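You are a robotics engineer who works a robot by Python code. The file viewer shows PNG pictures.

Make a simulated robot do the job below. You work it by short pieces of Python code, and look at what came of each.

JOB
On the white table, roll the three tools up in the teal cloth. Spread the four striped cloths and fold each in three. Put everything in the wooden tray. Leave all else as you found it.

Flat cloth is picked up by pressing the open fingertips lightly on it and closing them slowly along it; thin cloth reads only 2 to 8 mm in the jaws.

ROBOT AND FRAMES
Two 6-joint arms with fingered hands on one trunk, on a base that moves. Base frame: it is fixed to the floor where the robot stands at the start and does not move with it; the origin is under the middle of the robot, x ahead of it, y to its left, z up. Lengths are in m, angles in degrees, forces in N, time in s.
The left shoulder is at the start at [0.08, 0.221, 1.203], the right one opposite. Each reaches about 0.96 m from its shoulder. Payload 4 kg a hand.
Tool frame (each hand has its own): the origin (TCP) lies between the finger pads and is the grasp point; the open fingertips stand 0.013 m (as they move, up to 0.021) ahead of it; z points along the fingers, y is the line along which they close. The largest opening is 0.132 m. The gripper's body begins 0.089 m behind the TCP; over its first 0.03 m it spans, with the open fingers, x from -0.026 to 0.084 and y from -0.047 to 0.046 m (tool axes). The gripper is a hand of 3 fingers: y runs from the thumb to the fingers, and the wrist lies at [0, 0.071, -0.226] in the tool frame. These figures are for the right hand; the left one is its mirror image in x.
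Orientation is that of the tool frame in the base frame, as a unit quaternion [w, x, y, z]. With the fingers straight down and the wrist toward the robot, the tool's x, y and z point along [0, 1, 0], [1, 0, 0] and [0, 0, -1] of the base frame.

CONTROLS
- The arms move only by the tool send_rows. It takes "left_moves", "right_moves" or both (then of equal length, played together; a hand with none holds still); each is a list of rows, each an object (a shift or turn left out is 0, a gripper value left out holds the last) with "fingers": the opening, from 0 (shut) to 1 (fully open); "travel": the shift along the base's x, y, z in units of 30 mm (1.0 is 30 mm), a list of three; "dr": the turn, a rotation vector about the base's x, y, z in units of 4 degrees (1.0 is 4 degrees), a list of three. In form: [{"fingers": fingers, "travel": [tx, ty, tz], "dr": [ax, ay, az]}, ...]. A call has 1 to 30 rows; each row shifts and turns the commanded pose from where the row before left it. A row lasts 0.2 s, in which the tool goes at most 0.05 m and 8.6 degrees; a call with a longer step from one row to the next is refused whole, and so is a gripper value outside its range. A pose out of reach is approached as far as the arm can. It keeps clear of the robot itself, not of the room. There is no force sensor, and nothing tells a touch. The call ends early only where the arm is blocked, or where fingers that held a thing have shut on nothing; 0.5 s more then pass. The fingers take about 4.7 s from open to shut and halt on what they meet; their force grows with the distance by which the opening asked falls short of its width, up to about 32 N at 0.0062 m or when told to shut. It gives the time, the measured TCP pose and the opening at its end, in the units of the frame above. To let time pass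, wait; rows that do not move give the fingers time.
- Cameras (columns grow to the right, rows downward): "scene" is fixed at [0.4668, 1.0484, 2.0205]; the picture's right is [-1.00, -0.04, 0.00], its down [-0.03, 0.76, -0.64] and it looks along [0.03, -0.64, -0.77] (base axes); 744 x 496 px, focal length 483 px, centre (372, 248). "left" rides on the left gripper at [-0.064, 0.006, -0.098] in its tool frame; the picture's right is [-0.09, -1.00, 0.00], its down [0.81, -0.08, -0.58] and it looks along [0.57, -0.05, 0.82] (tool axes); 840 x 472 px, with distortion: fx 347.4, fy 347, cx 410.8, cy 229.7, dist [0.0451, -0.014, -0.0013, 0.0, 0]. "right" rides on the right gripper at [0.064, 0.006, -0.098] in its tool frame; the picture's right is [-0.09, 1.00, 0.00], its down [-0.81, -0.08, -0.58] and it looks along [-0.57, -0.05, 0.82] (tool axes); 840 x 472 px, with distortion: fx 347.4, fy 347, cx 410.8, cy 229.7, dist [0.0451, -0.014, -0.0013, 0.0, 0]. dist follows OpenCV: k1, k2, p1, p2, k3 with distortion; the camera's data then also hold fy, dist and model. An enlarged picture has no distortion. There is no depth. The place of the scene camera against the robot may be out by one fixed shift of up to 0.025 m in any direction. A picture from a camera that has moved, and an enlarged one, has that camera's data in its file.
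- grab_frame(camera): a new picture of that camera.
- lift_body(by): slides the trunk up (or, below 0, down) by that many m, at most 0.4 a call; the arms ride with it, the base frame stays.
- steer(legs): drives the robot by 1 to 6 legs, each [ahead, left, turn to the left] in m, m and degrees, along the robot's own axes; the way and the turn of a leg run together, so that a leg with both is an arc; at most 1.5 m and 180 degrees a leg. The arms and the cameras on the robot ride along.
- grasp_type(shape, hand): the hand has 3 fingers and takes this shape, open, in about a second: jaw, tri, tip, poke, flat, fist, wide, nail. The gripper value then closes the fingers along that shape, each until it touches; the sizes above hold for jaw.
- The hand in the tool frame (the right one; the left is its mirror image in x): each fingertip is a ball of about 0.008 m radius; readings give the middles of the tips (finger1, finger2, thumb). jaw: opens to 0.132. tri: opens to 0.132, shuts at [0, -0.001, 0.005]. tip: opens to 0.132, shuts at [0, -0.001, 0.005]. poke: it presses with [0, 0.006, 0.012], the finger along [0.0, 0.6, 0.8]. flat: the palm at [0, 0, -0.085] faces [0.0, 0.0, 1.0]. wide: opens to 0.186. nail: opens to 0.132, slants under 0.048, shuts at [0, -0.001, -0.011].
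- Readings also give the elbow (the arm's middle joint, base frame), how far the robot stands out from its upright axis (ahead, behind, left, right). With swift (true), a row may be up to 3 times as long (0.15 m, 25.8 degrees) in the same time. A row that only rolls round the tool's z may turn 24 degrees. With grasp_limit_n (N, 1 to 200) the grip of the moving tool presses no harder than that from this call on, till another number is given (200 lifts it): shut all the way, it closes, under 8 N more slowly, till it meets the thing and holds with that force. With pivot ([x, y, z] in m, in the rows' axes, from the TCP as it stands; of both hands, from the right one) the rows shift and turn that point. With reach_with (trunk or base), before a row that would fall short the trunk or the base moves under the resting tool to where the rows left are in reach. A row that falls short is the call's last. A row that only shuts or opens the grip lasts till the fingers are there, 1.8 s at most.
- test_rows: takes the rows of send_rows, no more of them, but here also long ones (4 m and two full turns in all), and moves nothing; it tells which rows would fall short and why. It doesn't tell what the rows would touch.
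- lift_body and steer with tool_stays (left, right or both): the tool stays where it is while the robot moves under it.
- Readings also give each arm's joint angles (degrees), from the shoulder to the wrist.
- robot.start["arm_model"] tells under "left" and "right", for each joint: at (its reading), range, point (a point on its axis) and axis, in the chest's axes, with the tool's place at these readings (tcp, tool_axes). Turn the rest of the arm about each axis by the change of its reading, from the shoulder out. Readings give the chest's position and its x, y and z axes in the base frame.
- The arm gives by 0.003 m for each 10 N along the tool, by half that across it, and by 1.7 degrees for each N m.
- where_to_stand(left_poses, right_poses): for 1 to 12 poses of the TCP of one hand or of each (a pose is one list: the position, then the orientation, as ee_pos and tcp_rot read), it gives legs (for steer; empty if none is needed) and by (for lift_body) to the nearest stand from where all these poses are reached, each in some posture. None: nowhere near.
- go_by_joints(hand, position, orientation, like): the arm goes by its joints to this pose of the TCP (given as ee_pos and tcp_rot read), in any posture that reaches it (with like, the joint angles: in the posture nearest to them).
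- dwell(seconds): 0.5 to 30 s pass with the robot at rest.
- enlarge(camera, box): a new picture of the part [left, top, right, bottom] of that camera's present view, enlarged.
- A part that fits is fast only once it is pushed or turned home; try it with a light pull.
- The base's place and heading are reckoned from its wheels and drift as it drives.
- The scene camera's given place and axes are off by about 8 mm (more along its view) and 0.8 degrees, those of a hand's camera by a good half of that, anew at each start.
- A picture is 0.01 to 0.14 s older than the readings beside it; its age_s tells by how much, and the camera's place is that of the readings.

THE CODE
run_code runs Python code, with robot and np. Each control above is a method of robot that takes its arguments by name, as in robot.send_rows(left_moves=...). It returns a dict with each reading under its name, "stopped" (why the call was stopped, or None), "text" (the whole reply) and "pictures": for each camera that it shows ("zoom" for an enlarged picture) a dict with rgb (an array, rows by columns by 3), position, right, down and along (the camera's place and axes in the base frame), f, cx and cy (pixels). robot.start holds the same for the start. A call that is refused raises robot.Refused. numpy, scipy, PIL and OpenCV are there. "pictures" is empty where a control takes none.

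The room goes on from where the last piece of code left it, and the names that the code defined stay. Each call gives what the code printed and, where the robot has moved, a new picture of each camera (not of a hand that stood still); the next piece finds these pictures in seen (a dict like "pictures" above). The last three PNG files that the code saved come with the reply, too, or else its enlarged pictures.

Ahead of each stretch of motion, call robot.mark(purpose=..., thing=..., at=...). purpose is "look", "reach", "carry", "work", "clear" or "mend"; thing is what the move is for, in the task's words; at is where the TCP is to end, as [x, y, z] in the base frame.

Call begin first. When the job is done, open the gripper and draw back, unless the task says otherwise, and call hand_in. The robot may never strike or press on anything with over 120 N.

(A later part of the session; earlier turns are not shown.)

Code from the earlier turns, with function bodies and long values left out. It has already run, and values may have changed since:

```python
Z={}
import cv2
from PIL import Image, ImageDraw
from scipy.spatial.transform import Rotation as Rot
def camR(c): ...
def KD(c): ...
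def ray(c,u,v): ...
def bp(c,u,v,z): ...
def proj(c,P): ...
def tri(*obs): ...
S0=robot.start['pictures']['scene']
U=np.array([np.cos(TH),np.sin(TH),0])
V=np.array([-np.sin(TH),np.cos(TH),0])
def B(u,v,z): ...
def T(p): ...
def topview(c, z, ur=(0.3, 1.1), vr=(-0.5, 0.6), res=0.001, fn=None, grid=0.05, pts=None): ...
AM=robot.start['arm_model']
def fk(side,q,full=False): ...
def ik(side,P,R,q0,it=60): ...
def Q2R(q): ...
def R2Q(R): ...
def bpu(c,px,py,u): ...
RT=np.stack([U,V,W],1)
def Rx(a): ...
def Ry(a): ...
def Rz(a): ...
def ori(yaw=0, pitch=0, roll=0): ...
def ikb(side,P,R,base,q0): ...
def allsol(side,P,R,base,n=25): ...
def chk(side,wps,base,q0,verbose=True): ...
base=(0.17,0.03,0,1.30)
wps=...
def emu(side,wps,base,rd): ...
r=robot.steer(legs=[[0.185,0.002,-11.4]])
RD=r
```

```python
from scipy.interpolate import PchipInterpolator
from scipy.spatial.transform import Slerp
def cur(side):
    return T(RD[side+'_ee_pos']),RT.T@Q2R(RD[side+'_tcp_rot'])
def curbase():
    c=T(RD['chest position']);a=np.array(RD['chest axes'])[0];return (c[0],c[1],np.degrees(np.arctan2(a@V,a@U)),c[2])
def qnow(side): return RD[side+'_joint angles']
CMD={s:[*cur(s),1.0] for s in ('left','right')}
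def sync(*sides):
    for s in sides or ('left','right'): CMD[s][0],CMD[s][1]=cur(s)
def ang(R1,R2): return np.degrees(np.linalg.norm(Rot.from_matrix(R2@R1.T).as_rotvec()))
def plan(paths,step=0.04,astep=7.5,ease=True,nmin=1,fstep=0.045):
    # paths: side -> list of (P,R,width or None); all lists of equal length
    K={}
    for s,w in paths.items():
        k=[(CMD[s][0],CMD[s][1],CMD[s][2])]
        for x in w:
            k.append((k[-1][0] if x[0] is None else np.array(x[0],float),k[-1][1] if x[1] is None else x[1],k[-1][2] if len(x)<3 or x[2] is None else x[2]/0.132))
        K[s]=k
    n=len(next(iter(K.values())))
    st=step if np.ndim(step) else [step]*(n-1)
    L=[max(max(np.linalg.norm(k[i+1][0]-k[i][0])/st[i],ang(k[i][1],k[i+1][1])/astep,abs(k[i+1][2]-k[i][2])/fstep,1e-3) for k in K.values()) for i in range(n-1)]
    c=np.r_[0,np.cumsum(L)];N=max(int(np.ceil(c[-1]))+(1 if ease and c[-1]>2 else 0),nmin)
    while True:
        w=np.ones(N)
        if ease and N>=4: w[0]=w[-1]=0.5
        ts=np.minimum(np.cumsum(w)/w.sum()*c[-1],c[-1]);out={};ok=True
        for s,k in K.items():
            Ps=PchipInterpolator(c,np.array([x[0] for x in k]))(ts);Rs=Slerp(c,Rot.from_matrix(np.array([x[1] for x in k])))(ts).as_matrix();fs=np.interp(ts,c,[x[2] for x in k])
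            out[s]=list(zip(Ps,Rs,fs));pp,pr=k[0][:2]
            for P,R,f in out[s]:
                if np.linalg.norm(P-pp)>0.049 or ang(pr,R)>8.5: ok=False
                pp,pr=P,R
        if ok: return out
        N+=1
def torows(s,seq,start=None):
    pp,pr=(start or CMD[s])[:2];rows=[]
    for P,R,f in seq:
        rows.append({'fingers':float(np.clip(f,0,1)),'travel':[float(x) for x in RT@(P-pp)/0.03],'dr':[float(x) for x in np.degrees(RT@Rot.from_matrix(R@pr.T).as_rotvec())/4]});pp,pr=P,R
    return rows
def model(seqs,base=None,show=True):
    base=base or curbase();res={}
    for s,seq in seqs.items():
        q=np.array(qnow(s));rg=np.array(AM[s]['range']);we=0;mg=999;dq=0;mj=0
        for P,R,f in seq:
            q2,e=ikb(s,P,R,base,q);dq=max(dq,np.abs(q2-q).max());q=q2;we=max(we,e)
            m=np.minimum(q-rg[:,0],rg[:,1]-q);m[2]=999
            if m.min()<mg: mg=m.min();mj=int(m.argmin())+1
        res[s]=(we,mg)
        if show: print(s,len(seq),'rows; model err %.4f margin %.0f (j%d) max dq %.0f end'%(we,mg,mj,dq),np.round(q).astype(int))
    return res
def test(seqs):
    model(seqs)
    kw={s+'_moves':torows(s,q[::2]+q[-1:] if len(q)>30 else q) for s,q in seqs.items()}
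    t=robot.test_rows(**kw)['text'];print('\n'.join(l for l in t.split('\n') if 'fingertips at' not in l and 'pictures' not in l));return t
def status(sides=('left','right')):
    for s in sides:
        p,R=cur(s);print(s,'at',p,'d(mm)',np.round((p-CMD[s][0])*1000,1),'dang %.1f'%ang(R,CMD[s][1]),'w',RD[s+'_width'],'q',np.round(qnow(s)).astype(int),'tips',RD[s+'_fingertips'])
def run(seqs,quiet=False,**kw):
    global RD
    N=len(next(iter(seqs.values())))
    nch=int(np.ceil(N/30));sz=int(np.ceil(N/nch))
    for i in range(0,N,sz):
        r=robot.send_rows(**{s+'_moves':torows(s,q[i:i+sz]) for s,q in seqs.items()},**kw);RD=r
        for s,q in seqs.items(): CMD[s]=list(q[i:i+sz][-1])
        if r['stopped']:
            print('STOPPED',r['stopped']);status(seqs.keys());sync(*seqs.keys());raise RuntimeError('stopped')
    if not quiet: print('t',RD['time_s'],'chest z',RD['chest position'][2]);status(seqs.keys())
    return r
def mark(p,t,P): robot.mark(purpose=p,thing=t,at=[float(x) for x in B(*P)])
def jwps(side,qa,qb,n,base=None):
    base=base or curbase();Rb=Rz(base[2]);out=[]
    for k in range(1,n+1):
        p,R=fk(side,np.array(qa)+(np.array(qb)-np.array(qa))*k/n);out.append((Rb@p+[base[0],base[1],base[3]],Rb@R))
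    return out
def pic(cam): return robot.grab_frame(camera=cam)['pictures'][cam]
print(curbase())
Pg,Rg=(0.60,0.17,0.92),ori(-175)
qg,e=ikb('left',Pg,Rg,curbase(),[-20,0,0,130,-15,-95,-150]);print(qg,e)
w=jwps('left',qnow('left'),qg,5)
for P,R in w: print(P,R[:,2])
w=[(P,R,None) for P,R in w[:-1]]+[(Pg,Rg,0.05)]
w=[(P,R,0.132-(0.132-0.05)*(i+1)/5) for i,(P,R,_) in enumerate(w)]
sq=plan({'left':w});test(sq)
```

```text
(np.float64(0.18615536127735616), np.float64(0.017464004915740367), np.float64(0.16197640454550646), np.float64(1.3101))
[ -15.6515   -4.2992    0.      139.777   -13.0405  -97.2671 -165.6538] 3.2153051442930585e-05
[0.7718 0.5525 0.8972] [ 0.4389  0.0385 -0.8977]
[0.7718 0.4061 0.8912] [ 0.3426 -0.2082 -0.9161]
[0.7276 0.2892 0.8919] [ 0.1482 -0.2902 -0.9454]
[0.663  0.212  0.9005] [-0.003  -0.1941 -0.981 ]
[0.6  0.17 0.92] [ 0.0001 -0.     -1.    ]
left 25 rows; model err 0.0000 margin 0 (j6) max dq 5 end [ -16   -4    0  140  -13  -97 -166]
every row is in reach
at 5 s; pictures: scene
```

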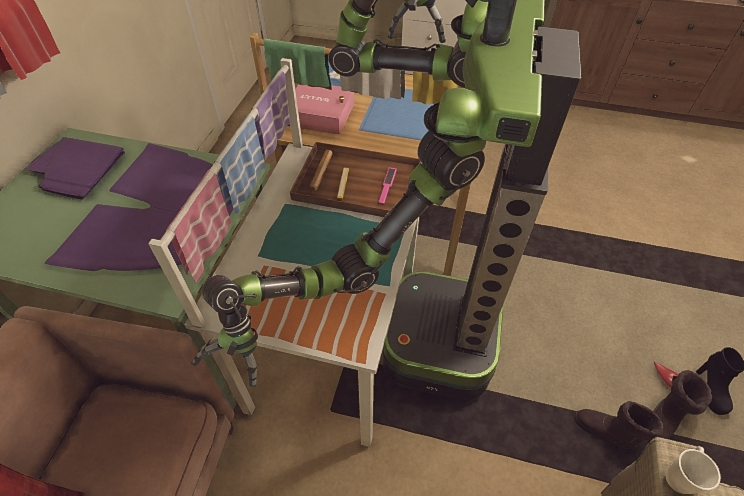

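```python
mark('reach','the pink tool',Pg)
run(sq)
PICS={}
PICS['L1']=pic('left')
TIP=[(0.132,RD and robot.start['left_fingertips']),(RD['left_width'],RD['left_fingertips'])]
```

```text
t 10.8 chest z 1.3101
left at [0.5993 0.1704 0.9187] d(mm) [-0.7  0.4 -1.3] dang 0.3 w 0.0493 q [ -16   -5    0  139  -13  -96 -165] tips [[-0.012, 0.0329, 0.0063], [0.0122, 0.0327, 0.0058], [-0.0002, -0.0337, 0.0043]]
at 11 s; pictures: scene, left
```

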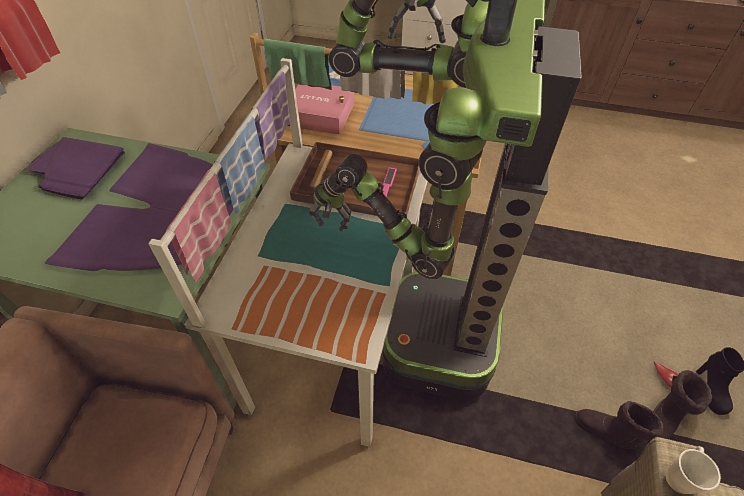

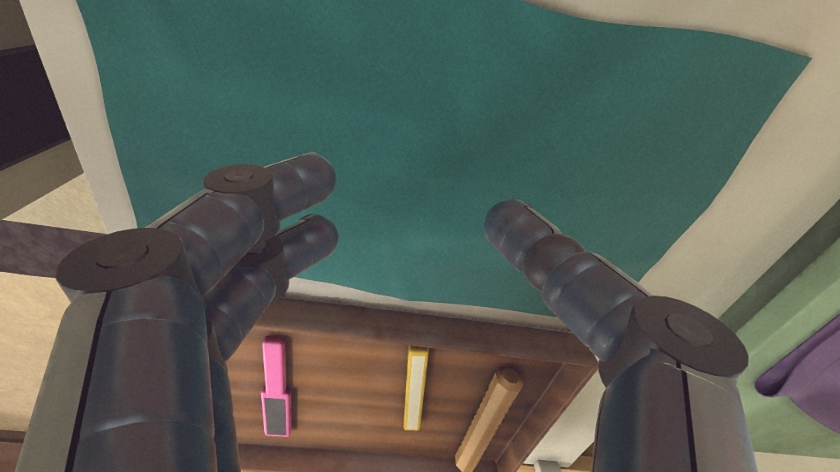

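```python
PICS['L1z']=robot.enlarge(camera='left',box=[220,270,600,472])['pictures']['zoom']
Pg=(0.535,-0.16,0.87)
sq=plan({'left':[(Pg,ori(180),0.04)]});model(sq)
mark('reach','the pink tool',Pg);run(sq)
PICS['L2']=pic('left');TIP.append((RD['left_width'],RD['left_fingertips']))
topview(PICS['L2'],0.775,ur=(0.35,0.95),vr=(-0.45,0.0),res=0.0007,fn='top.png');
```

```text
left 10 rows; model err 0.0000 margin 8 (j4) max dq 7 end [ -63   15    0  106  -35  -98 -129]
t 13.4 chest z 1.3101
left at [ 0.534  -0.1592  0.8681] d(mm) [-1.   0.8 -1.9] dang 0.4 w 0.0399 q [ -64   14    0  106  -36  -98 -128] tips [[-0.012, 0.0284, 0.0058], [0.0123, 0.0286, 0.0045], [-0.0006, -0.0288, 0.0042]]
at 13 s; pictures: scene, left, top.png
```

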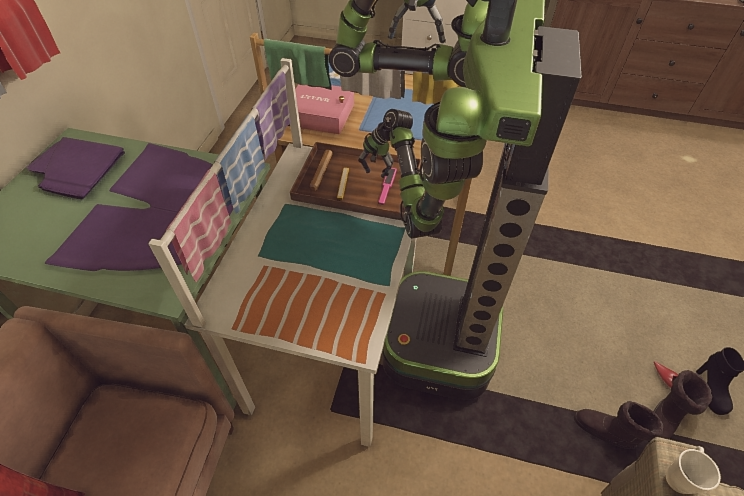

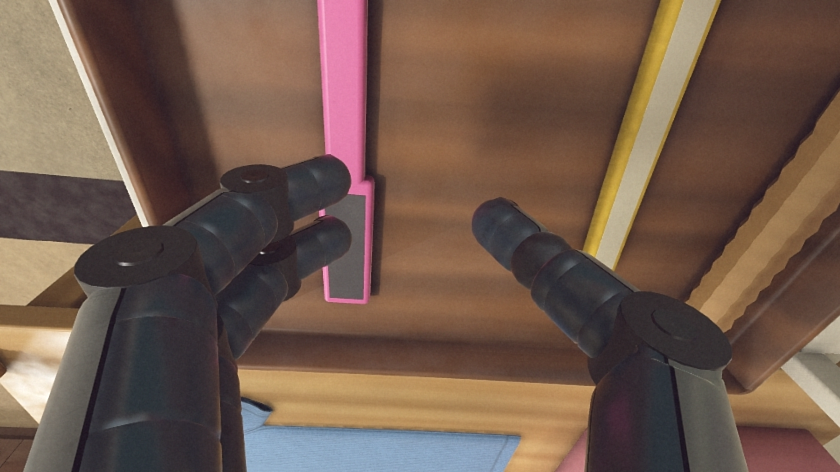

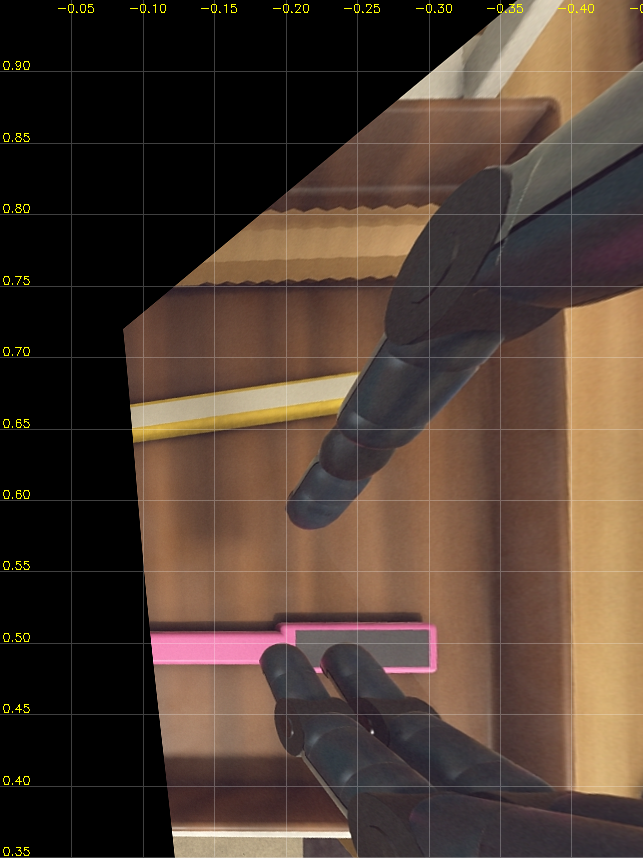

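```python
def crop(c,box,sc=4,fn=None,pts=None,tick=10):
    l,t,r,b=box
    im=cv2.resize(np.ascontiguousarray(c['rgb'][t:b,l:r]),None,fx=sc,fy=sc,interpolation=cv2.INTER_CUBIC)
    for x in range((l//tick+1)*tick,r,tick):
        X=int((x-l+0.5)*sc);cv2.line(im,(X,0),(X,6),(255,255,0),1)
        if x%(2*tick)==0: cv2.putText(im,str(x),(X-12,18),0,0.4,(255,255,0),1)
    for y in range((t//tick+1)*tick,b,tick):
        Y=int((y-t+0.5)*sc);cv2.line(im,(0,Y),(6,Y),(255,255,0),1)
        if y%(2*tick)==0: cv2.putText(im,str(y),(8,Y+4),0,0.4,(255,255,0),1)
    for p in (pts if pts is not None else []):
        cv2.circle(im,(int((p[0]-l+0.5)*sc),int((p[1]-t+0.5)*sc)),int(p[2]*sc) if len(p)>2 else 2,(0,255,0),1)
    if fn: Image.fromarray(im).save(fn)
    return im
def tipcirc(c,side):
    Pp=np.array(RD[side+'_ee_pos']);R=Q2R(RD[side+'_tcp_rot']);out=[]
    for t in RD[side+'_fingertips']:
        X=Pp+R@np.array(t);q=proj(c,X)[0];d=(X-c['position'])@c['along'];out.append((q[0],q[1],0.008*c['f']/d))
    return out
crop(PICS['L2'],(280,140,560,320),4,'a.png',tipcirc(PICS['L2'],'left'))
crop(PICS['L1'],(240,320,540,472),4,'b.png');
```

```text
at 13 s; pictures: a.png, b.png
```

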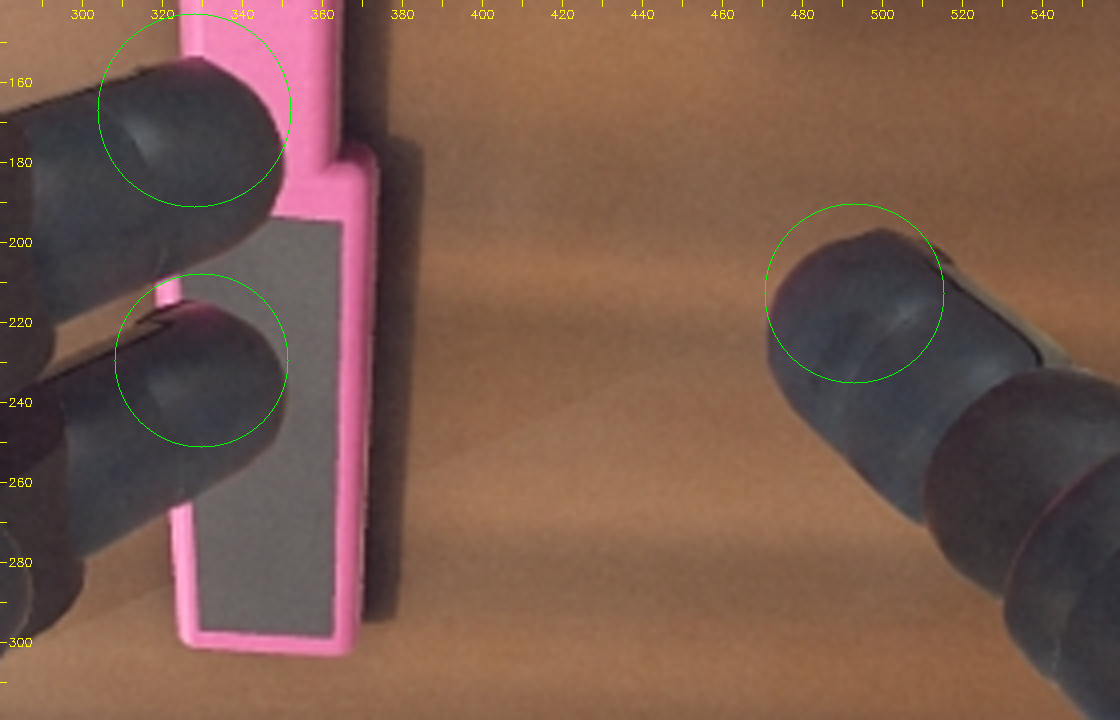

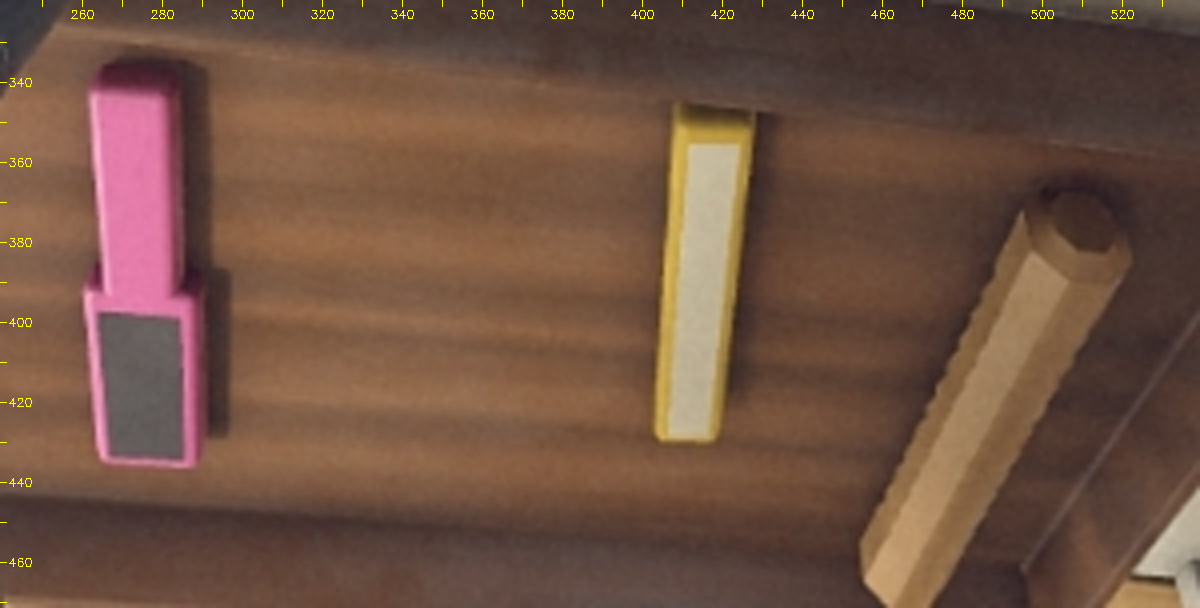

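```python
L1,L2=PICS['L1'],PICS['L2']
for a,b in [((284.5,398.6),(365,194.5)),((285.3,434.5),(363,298.5)),((266.8,433.5),(329,297.3))]:
    p,e=tri((L1,*a),(L2,*b));print(T(p),e)
print('scene patch corners',[T(bp(Z['t'],*x,0.775)) for x in [(530,268),(549,199),(522,196),(501,264)]])
for z in (0.765,0.775):
    print(z,'pink near end top',T(bp(L1,262,342,z)),T(bp(L1,284,343,z)),'yellow',T(bp(L1,407.5,352,z)),T(bp(L1,427,353,z)),T(bp(L1,403.5,429,z)),T(bp(L1,419,430,z)))
print('teal far-left corner',tri((L1,811,58),(Z['b'],69,297)))
for z in (0.74,0.75,0.76): print(z,T(bp(L1,811,58,z)),T(bp(Z['b'],69,297,z)))
```

```text
[ 0.5113 -0.1991  0.7877] [0.0009, 0.0009]
[ 0.5118 -0.2849  0.7891] [0.0008, 0.0008]
[ 0.4877 -0.2853  0.7897] [0.0011, 0.0011]
scene patch corners [array([ 0.5082, -0.2186,  0.775 ]), array([ 0.5115, -0.311 ,  0.775 ]), array([ 0.5357, -0.3092,  0.775 ]), array([ 0.5337, -0.2175,  0.775 ])]
0.765 pink near end top [ 0.4814 -0.1266  0.765 ] [ 0.5058 -0.1241  0.765 ] yellow [ 0.6473 -0.1144  0.765 ] [ 0.6701 -0.1119  0.765 ] [ 0.6735 -0.2921  0.765 ] [ 0.6962 -0.2905  0.765 ]
0.775 pink near end top [ 0.4857 -0.1125  0.775 ] [ 0.509 -0.11   0.775] yellow [ 0.645  -0.1007  0.775 ] [ 0.6669 -0.0983  0.775 ] [ 0.6701 -0.2714  0.775 ] [ 0.6919 -0.2699  0.775 ]
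teal far-left corner (array([0.8866, 0.0574, 0.7669]), [0.0103, 0.0103])
0.74 [0.8716 0.2381 0.74  ] [0.8804 0.2045 0.74  ]
0.75 [0.8614 0.2379 0.75  ] [0.8755 0.2116 0.75  ]
0.76 [0.8513 0.2377 0.76  ] [0.8705 0.2188 0.76  ]
at 13 s; pictures: none, as the robot has not moved
```

```python
Pg=(0.4995,-0.212,0.822)
sq=plan({'left':[(Pg,ori(180),0.05)]},step=0.025);model(sq)
mark('reach','the pink tool',Pg);run(sq)
PICS['L3']=L3=pic('left');TIP.append((RD['left_width'],RD['left_fingertips']))
crop(L3,(280,20,560,330),3,'a.png',tipcirc(L3,'left'));
```

```text
left 5 rows; model err 0.0000 margin 17 (j6) max dq 3 end [ -70   17    0   95  -37  -94 -119]
t 14.8 chest z 1.31
left at [ 0.4988 -0.2103  0.8195] d(mm) [-0.7  1.7 -2.5] dang 0.4 w 0.0491 q [ -70   17    0   94  -37  -94 -118] tips [[-0.0118, 0.0332, 0.0052], [0.0117, 0.0327, 0.0049], [0.0001, -0.0342, 0.0031]]
at 15 s; pictures: scene, left, a.png
```

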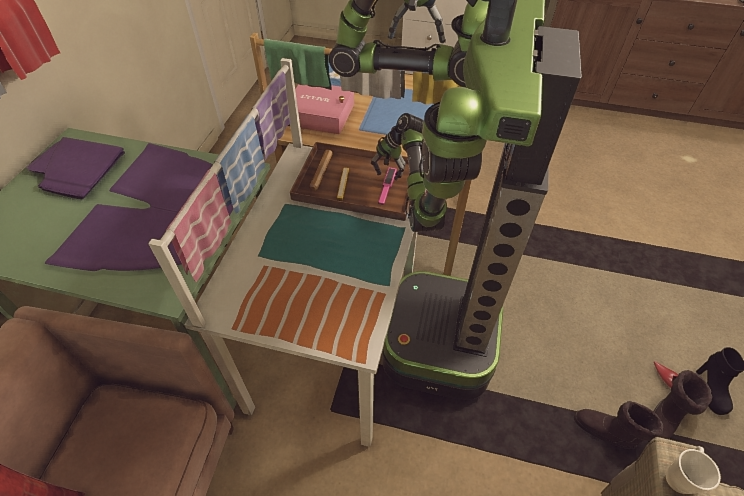

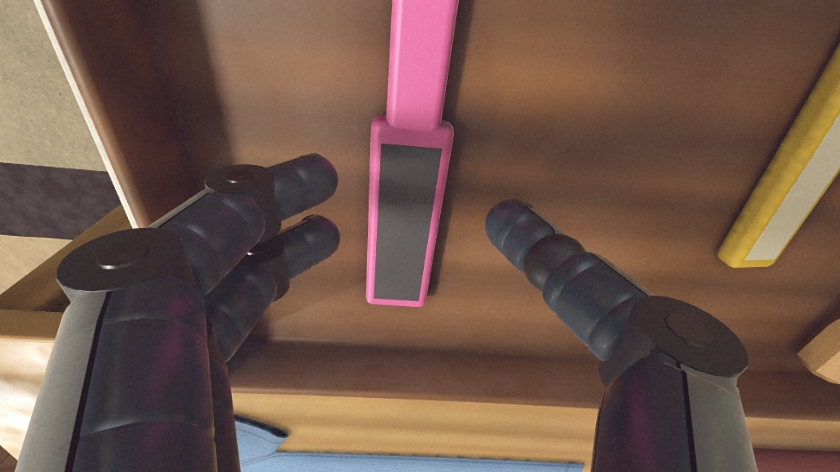

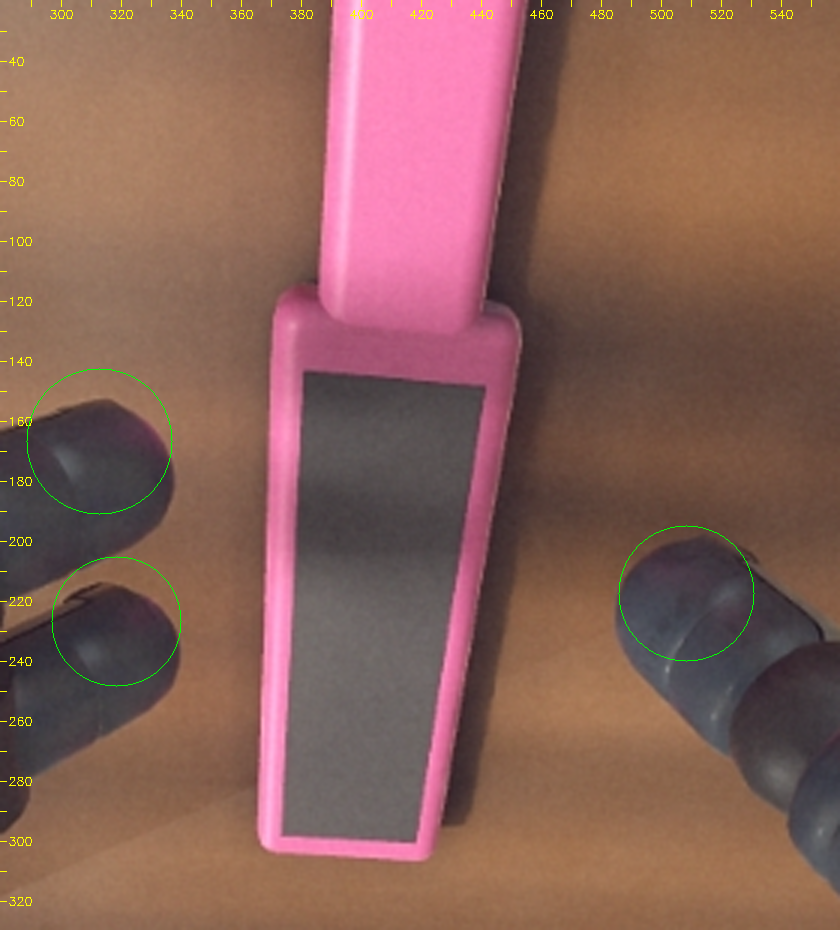

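```python
from scipy.optimize import least_squares
def corr(c,x):
    R=camR(c);R2=R@Rot.from_rotvec(np.radians(x[3:6])).as_matrix();d=dict(c)
    d['position']=np.array(c['position'])+R@x[:3];d['right'],d['down'],d['along']=R2.T;return d
OBS={'nr':[('L1',284.5,398.6),('L2',365,194.5),('L3',441.3,148.2)],'fr':[('L1',285.3,434.5),('L2',363,298.5),('L3',418.5,300.6)],'fl':[('L1',266.8,433.5),('L2',329,297.3),('L3',373.4,298.3)],'nl':[('L1',264,397.5),('L3',380.6,143.4)]}
def BA(OBS,extra=None):
    names=list(OBS);X0=[tri(*[(PICS[k],u,v) for k,u,v in OBS[n]])[0] for n in names]
    def f(x):
        r=[x[:3]/0.003,x[3:6]/0.3];X=x[6:].reshape(-1,3)
        for i,n in enumerate(names):
            for k,u,v in OBS[n]: r.append((proj(corr(PICS[k],x),X[i])[0]-[u,v])/0.8)
        if extra: r.append(extra(x,dict(zip(names,X))))
        return np.concatenate(r)
    s=least_squares(f,np.r_[np.zeros(6),np.ravel(X0)],x_scale=np.r_[[0.003]*3,[0.3]*3,[0.003]*(3*len(names))]);C=np.linalg.inv(s.jac.T@s.jac)
    print('mount',s.x[:6],'sd',np.sqrt(np.diag(C))[:6],'rms',np.sqrt(np.mean(s.fun**2)))
    for i,n in enumerate(names): print(n,T(s.x[6+3*i:9+3*i]),'raw',T(X0[i]))
    return s.x[:6]
BA(OBS)
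for k in ('nr','fr','fl'): print(k,T(tri(*[(PICS[a],u,v) for a,u,v in OBS[k][1:]])[0]))
def tipobs(x,X):
    c=corr(L3,x);Pp=np.array(RD['left_ee_pos']);R=Q2R(RD['left_tcp_rot']);out=[]
    for t,o in zip([(-0.012,0.033,0.005),(0.012,0.033,0.005),(0,-0.034,0.004)],[(313.5,177),(317.5,235),(508,222)]): out.append((proj(c,Pp+R@np.array(t))[0]-o)/2.5)
    return np.concatenate(out)
XL=BA(OBS,tipobs)
crop(L3,(690,150,840,400),4,'a.png');crop(L3,(20,0,220,240),4,'b.png');
```

```text
mount [-0.     -0.0002 -0.0001  0.2807 -0.1301  0.306 ] sd [0.003  0.003  0.003  0.1664 0.2125 0.2103] rms 0.4213243080455458
nr [ 0.5097 -0.1987  0.785 ] raw [ 0.5107 -0.1992  0.7873]
fr [ 0.5096 -0.2856  0.7856] raw [ 0.5112 -0.2852  0.7884]
fl [ 0.4852 -0.2859  0.7859] raw [ 0.4872 -0.2848  0.7895]
nl [ 0.4854 -0.1988  0.7855] raw [ 0.4871 -0.199   0.7885]
nr [ 0.51   -0.1994  0.7863]
fr [ 0.5106 -0.2884  0.7848]
fl [ 0.4859 -0.2879  0.7862]
mount [ 0.0001 -0.0021 -0.0001  0.2896 -0.0998  0.3086] sd [0.0007 0.0006 0.0016 0.1629 0.2042 0.2021] rms 0.41958226716585245
nr [ 0.5097 -0.1972  0.7837] raw [ 0.5107 -0.1992  0.7873]
fr [ 0.5097 -0.2841  0.7843] raw [ 0.5112 -0.2852  0.7884]
fl [ 0.4852 -0.2845  0.7846] raw [ 0.4872 -0.2848  0.7895]
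nl [ 0.4854 -0.1972  0.7842] raw [ 0.4871 -0.199   0.7885]
at 15 s; pictures: a.png, b.png
```

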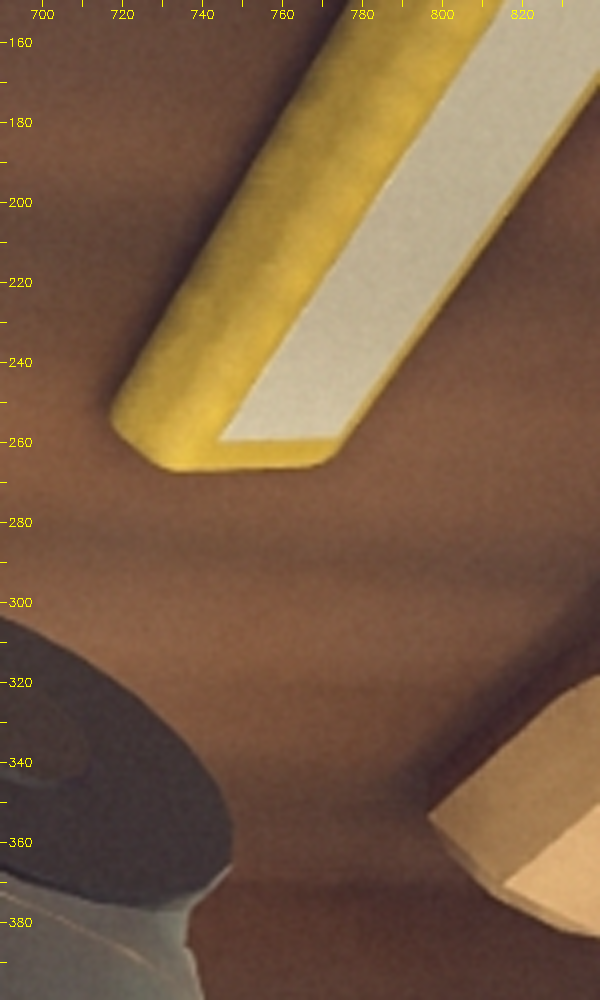

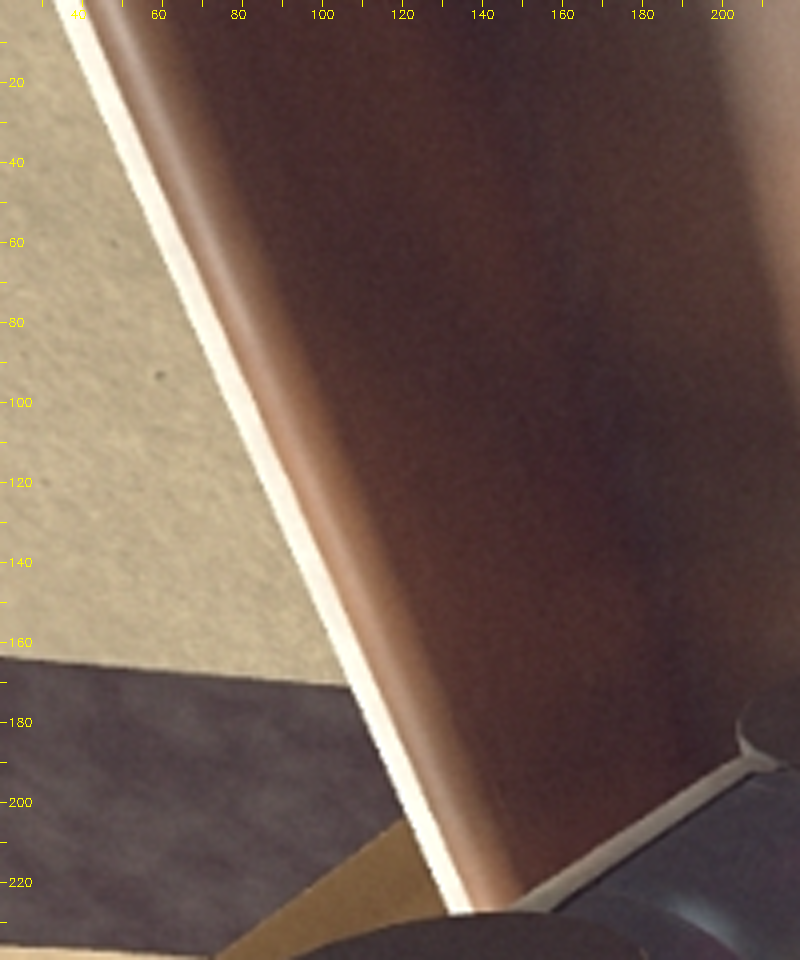

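```python
CL=lambda k:corr(PICS[k] if isinstance(k,str) else k,XL)
for a,b in [((406.3,428.3),(744,259.8)),((416.8,428.6),(774,259))]:
    p,e=tri((CL('L1'),*a),(CL('L3'),*b));print('yellow top',T(p),e)
for z in (0.765,0.77,0.775,0.78): print(z,'yellow bottom corner',T(bp(CL('L3'),717.5,253,z)))
for z in (0.783,0.788):print('yellow near',T(bp(CL('L1'),411.5,355.3,z)),T(bp(CL('L1'),424.2,355.3,z)))
def edge(k,rows,x0,x1):
    g=PICS[k]['rgb'].astype(float).sum(2);o=[]
    for y in rows:
        d=np.diff(g[y-1:y+2,x0(y):x1(y)].mean(0));i=d.argmax();o.append((x0(y)+i+0.5,y))
    return o
e3=edge('L3',[20,80,140],lambda y:int(33+0.43*y)-6,lambda y:int(33+0.43*y)+6)
e2=edge('L2',[20,80,140],lambda y:int(49+0.42*y)-7,lambda y:int(49+0.42*y)+7)
e1=edge('L1',[70,110,150],lambda y:int(19+0.35*y)-8,lambda y:int(19+0.35*y)+8)
print(e1,e2,e3)
for z in (0.74,0.76,0.78):
    print(z,[np.round([T(bp(CL(k),*p,z))[:2] for p in e],4).tolist() for k,e in (('L1',e1),('L2',e2),('L3',e3))])
```

```text
yellow top [ 0.6666 -0.2427  0.782 ] [0.0008, 0.0008]
yellow top [ 0.6805 -0.2409  0.782 ] [0.0008, 0.0008]
0.765 yellow bottom corner [ 0.6702 -0.2508  0.765 ]
0.77 yellow bottom corner [ 0.6644 -0.2473  0.77  ]
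0.775 yellow bottom corner [ 0.6586 -0.2439  0.775 ]
0.78 yellow bottom corner [ 0.6528 -0.2405  0.78  ]
yellow near [ 0.6459 -0.0881  0.783 ] [ 0.6594 -0.0856  0.783 ]
yellow near [ 0.6447 -0.0812  0.788 ] [ 0.6579 -0.0787  0.788 ]
[(np.float64(44.5), 70), (np.float64(59.5), 110), (np.float64(75.5), 150)] [(np.float64(56.5), 20), (np.float64(81.5), 80), (np.float64(106.5), 140)] [(np.float64(41.5), 20), (np.float64(67.5), 80), (np.float64(93.5), 140)]
0.74 [[[0.3368, 0.1352], [0.3364, 0.1065], [0.3366, 0.0739]], [[0.3365, -0.13], [0.3363, -0.1607], [0.3359, -0.1977]], [[0.3362, -0.1743], [0.336, -0.1985], [0.3356, -0.2276]]]
0.76 [[[0.3549, 0.1424], [0.3545, 0.1157], [0.3548, 0.0855]], [[0.3534, -0.1269], [0.3533, -0.1549], [0.3529, -0.1886]], [[0.3538, -0.1711], [0.3537, -0.1926], [0.3533, -0.2184]]]
0.78 [[[0.373, 0.1495], [0.3727, 0.1249], [0.3729, 0.097]], [[0.3703, -0.1238], [0.3702, -0.1491], [0.3699, -0.1795]], [[0.3715, -0.1679], [0.3713, -0.1866], [0.371, -0.2092]]]
at 15 s; pictures: none, as the robot has not moved
```

```python
topview(CL('L1'),0.763,ur=(0.3,0.95),vr=(-0.4,0.3),res=0.0008,fn='top.png')
def bpx(c,px,py,side,x0):
    o,d=ray(c,px,py);Pp=np.array(RD[side+'_ee_pos']);R=Q2R(RD[side+'_tcp_rot']);o=R.T@(o-Pp);d=R.T@d;return o+d*(x0-o[0])/d[0]
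print('thumb',[bpx(CL('L3'),*p,'left',x) for p,x in [((508,222),0),((553,262),0),((690,335),-0.011)]])
print('finger',[bpx(CL('L3'),*p,'left',x) for p,x in [((313,177),-0.012),((237,178),-0.021),((120,260),-0.023)]])
Pg=(0.498,-0.213,0.786)
mark('reach','the pink tool',Pg)
run(plan({'left':[(Pg,ori(180),0.05)]},step=0.012))
def grip(widths,lim=None,n=1,quiet=False):
    seqs={s:[(CMD[s][0],CMD[s][1],w/0.132)]*n for s,w in widths.items()}
    return run(seqs,quiet=quiet,**({'grasp_limit_n':lim} if lim else {}))
grip({'left':0},10)
```

```text
thumb [array([ 0.    , -0.0343,  0.0046]), array([ 0.    , -0.0433, -0.0163]), array([-0.011 , -0.056 , -0.0508])]
finger [array([-0.012 ,  0.0329,  0.004 ]), array([-0.021 ,  0.0463, -0.0174]), array([-0.023 ,  0.0505, -0.0526])]
t 16.2 chest z 1.31
left at [ 0.4972 -0.2116  0.7843] d(mm) [-0.8  1.4 -1.7] dang 0.3 w 0.0493 q [ -70   16    0   89  -37  -89 -114] tips [[-0.0118, 0.0332, 0.0052], [0.0117, 0.0327, 0.0049], [0.0001, -0.0342, 0.0031]]
t 17.8 chest z 1.31
left at [ 0.497  -0.2117  0.784 ] d(mm) [-1.   1.3 -2. ] dang 0.3 w 0.0296 q [ -70   16    0   89  -37  -89 -114] tips [[-0.0124, 0.0224, 0.0048], [0.012, 0.0235, 0.0047], [0.0, -0.0237, 0.0038]]
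at 18 s; pictures: scene, left, top.png
```

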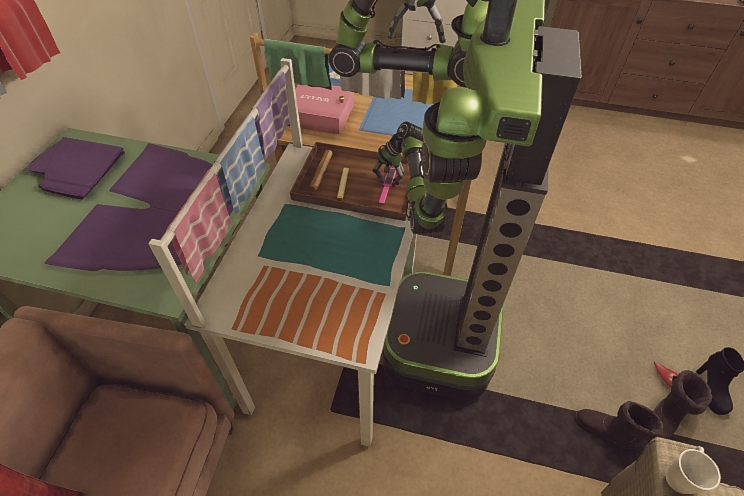

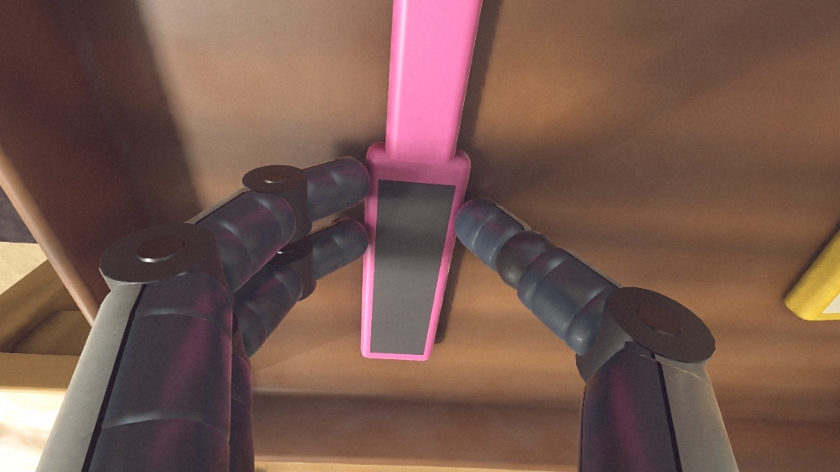

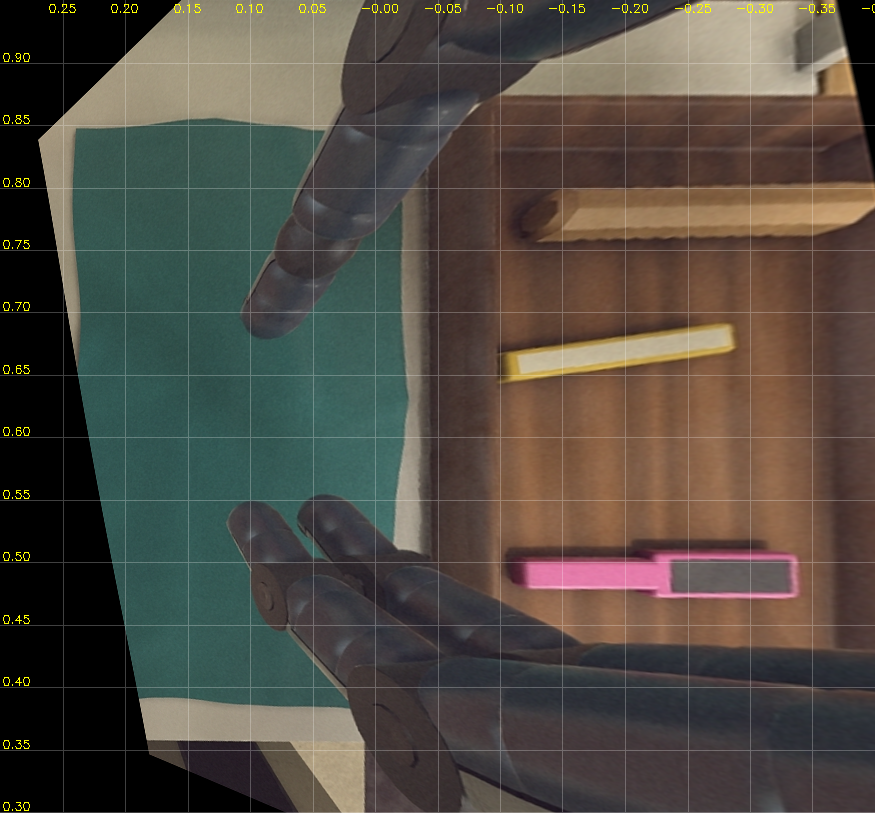

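```python
PICS['L4']=pic('left')
Pg=(0.563,0.094,0.786)
mark('carry','the pink tool',Pg)
sq=plan({'left':[((0.498,-0.21,0.835),None),((0.52,-0.10,0.86),None),((0.558,0.06,0.84),None),((0.563,0.094,0.805),None),(Pg,None)]},step=[0.02,0.04,0.04,0.03,0.012]);model(sq);run(sq)
PICS['L5']=pic('left')
```

```text
left 14 rows; model err 0.0000 margin 16 (j6) max dq 8 end [ -32  -16    0  125  -20  -75 -149]
t 21.2 chest z 1.3101
left at [0.5626 0.0947 0.7844] d(mm) [-0.4  0.7 -1.6] dang 0.3 w 0.0293 q [ -32  -16    0  124  -21  -74 -148] tips [[-0.0116, 0.0233, 0.0053], [0.012, 0.0235, 0.0047], [0.0, -0.0237, 0.0038]]
at 21 s; pictures: scene, left
```

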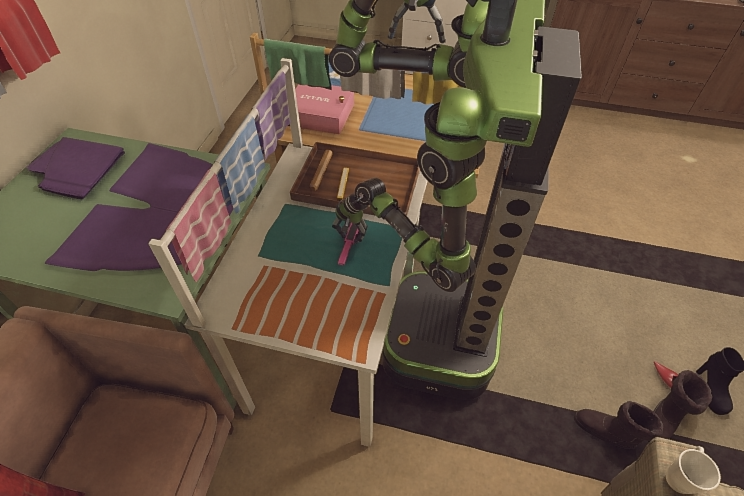

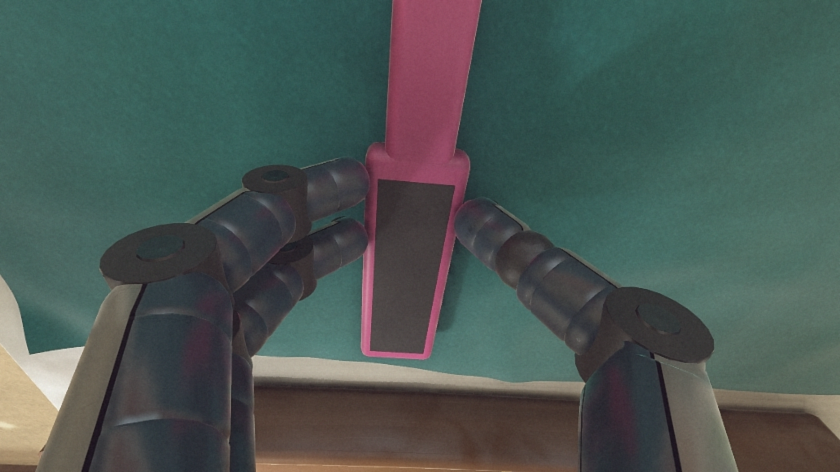

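```python
crop(PICS['L5'],(0,300,160,472),5,'a.png')
e5=edge('L5',[365,385,405],lambda y:int(8+0.72*(y-355))-7,lambda y:int(8+0.72*(y-355))+7);print(e5)
for z in (0.755,0.76,0.765,0.77):
    print(z,[np.round(np.mean([T(bp(CL(k),*p,z))[0] for p in e]),4) for k,e in (('L1',e1),('L2',e2),('L3',e3),('L5',e5))])
```

```text
[(np.float64(18.5), 365), (np.float64(34.5), 385), (np.float64(44.5), 405)]
0.755 [np.float64(0.3502), np.float64(0.349), np.float64(0.3492), np.float64(0.3408)]
0.76 [np.float64(0.3547), np.float64(0.3532), np.float64(0.3536), np.float64(0.3492)]
0.765 [np.float64(0.3593), np.float64(0.3574), np.float64(0.358), np.float64(0.3577)]
0.77 [np.float64(0.3638), np.float64(0.3617), np.float64(0.3624), np.float64(0.3661)]
at 21 s; pictures: a.png
```

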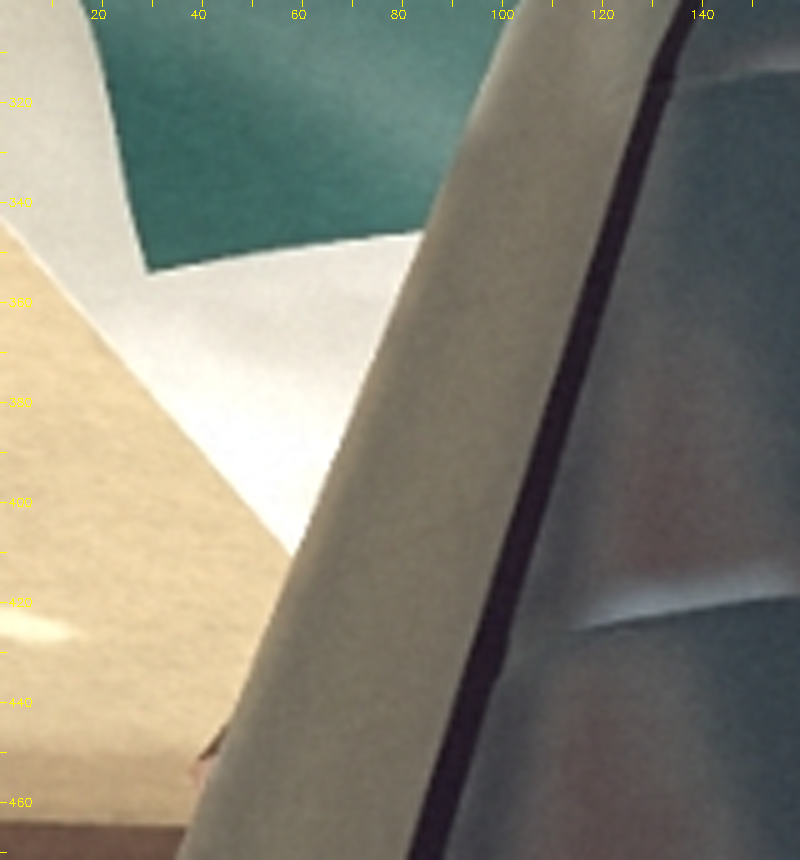

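```python
run(plan({'left':[((0.563,0.094,0.782),None)]},step=0.005),quiet=True)
mark('clear','the pink tool',(0.565,0.09,0.82))
grip({'left':0.043},quiet=True)
Pg=(0.663,-0.165,0.812)
mark('reach','the yellow tool',Pg)
sq=plan({'left':[((0.564,0.092,0.815),None),((0.60,0.0,0.85),ori(183),0.04),((0.655,-0.14,0.84),ori(187.7),0.036),(Pg,ori(187.7),0.036)]},step=[0.02,0.04,0.04,0.02]);model(sq);run(sq)
PICS['L6']=pic('left')
topview(CL('L6'),0.782,ur=(0.55,0.9),vr=(-0.4,-0.05),res=0.0005,fn='top.png',pts=[cur('left')[0]]);
```

```text
left 11 rows; model err 0.0000 margin 18 (j4) max dq 9 end [ -51   24    0   82  -33  -84 -124]
t 25.8 chest z 1.3101
left at [ 0.6625 -0.164   0.81  ] d(mm) [-0.5  1.  -2. ] dang 0.4 w 0.036 q [ -51   24    0   82  -33  -84 -124] tips [[-0.0123, 0.0256, 0.0066], [0.012, 0.0261, 0.0051], [0.0004, -0.0274, 0.0042]]
at 26 s; pictures: scene, left, top.png
```

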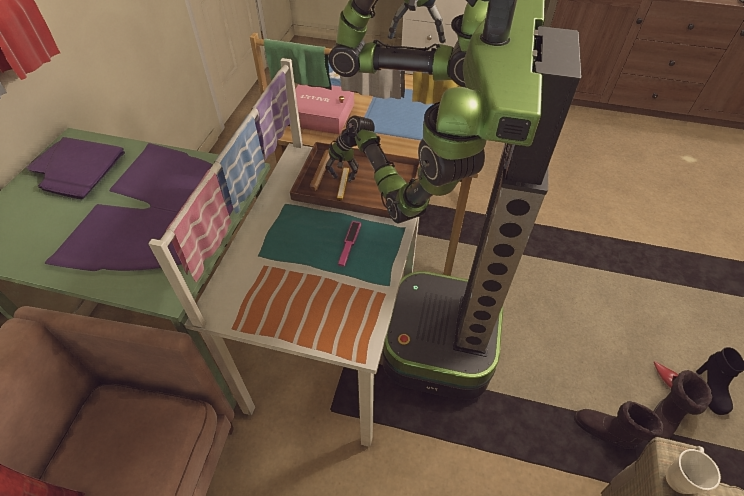

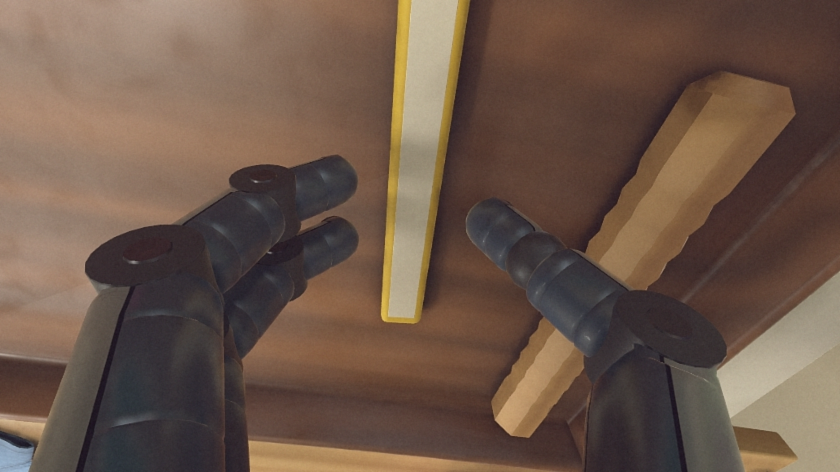

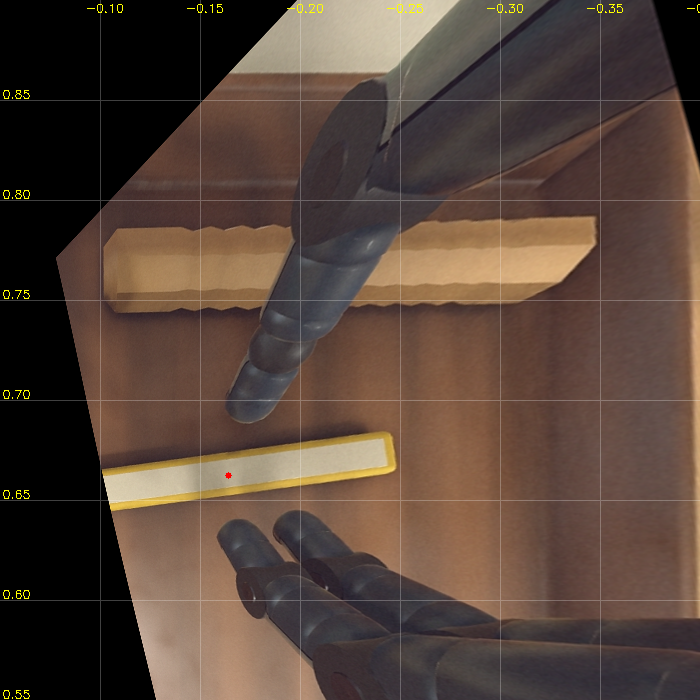

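```python
run(plan({'left':[((0.6638,-0.165,0.7845),None)]},step=0.012),quiet=True)
grip({'left':0},10)
Pg=(0.5655,0.113,0.808)
mark('carry','the yellow tool',Pg)
sq=plan({'left':[((0.662,-0.163,0.835),None),((0.63,-0.06,0.858),ori(185)),((0.572,0.09,0.84),ori(180)),(Pg,ori(180))]},step=[0.02,0.04,0.04,0.02]);model(sq);run(sq)
PICS['L7']=pic('left')
topview(CL('L7'),0.781,ur=(0.35,0.75),vr=(-0.1,0.25),res=0.0005,fn='top.png',pts=[cur('left')[0]]);
```

```text
t 28.5 chest z 1.31
left at [ 0.6632 -0.1637  0.7825] d(mm) [-0.6  1.3 -2. ] dang 0.3 w 0.0179 q [ -51   23    0   78  -34  -80 -121] tips [[-0.0117, 0.016, 0.0056], [0.0124, 0.0166, 0.0046], [-0.0011, -0.0186, 0.0039]]
left 13 rows; model err 0.0000 margin 16 (j4) max dq 10 end [ -28  -16    0  129  -18  -77 -154]
t 31.6 chest z 1.3101
left at [0.5648 0.114  0.8065] d(mm) [-0.7  1.  -1.5] dang 0.3 w 0.0179 q [ -28  -16    0  128  -18  -76 -153] tips [[-0.0114, 0.0158, 0.0051], [0.0124, 0.0166, 0.0046], [-0.0011, -0.0186, 0.0039]]
at 32 s; pictures: scene, left, top.png
```

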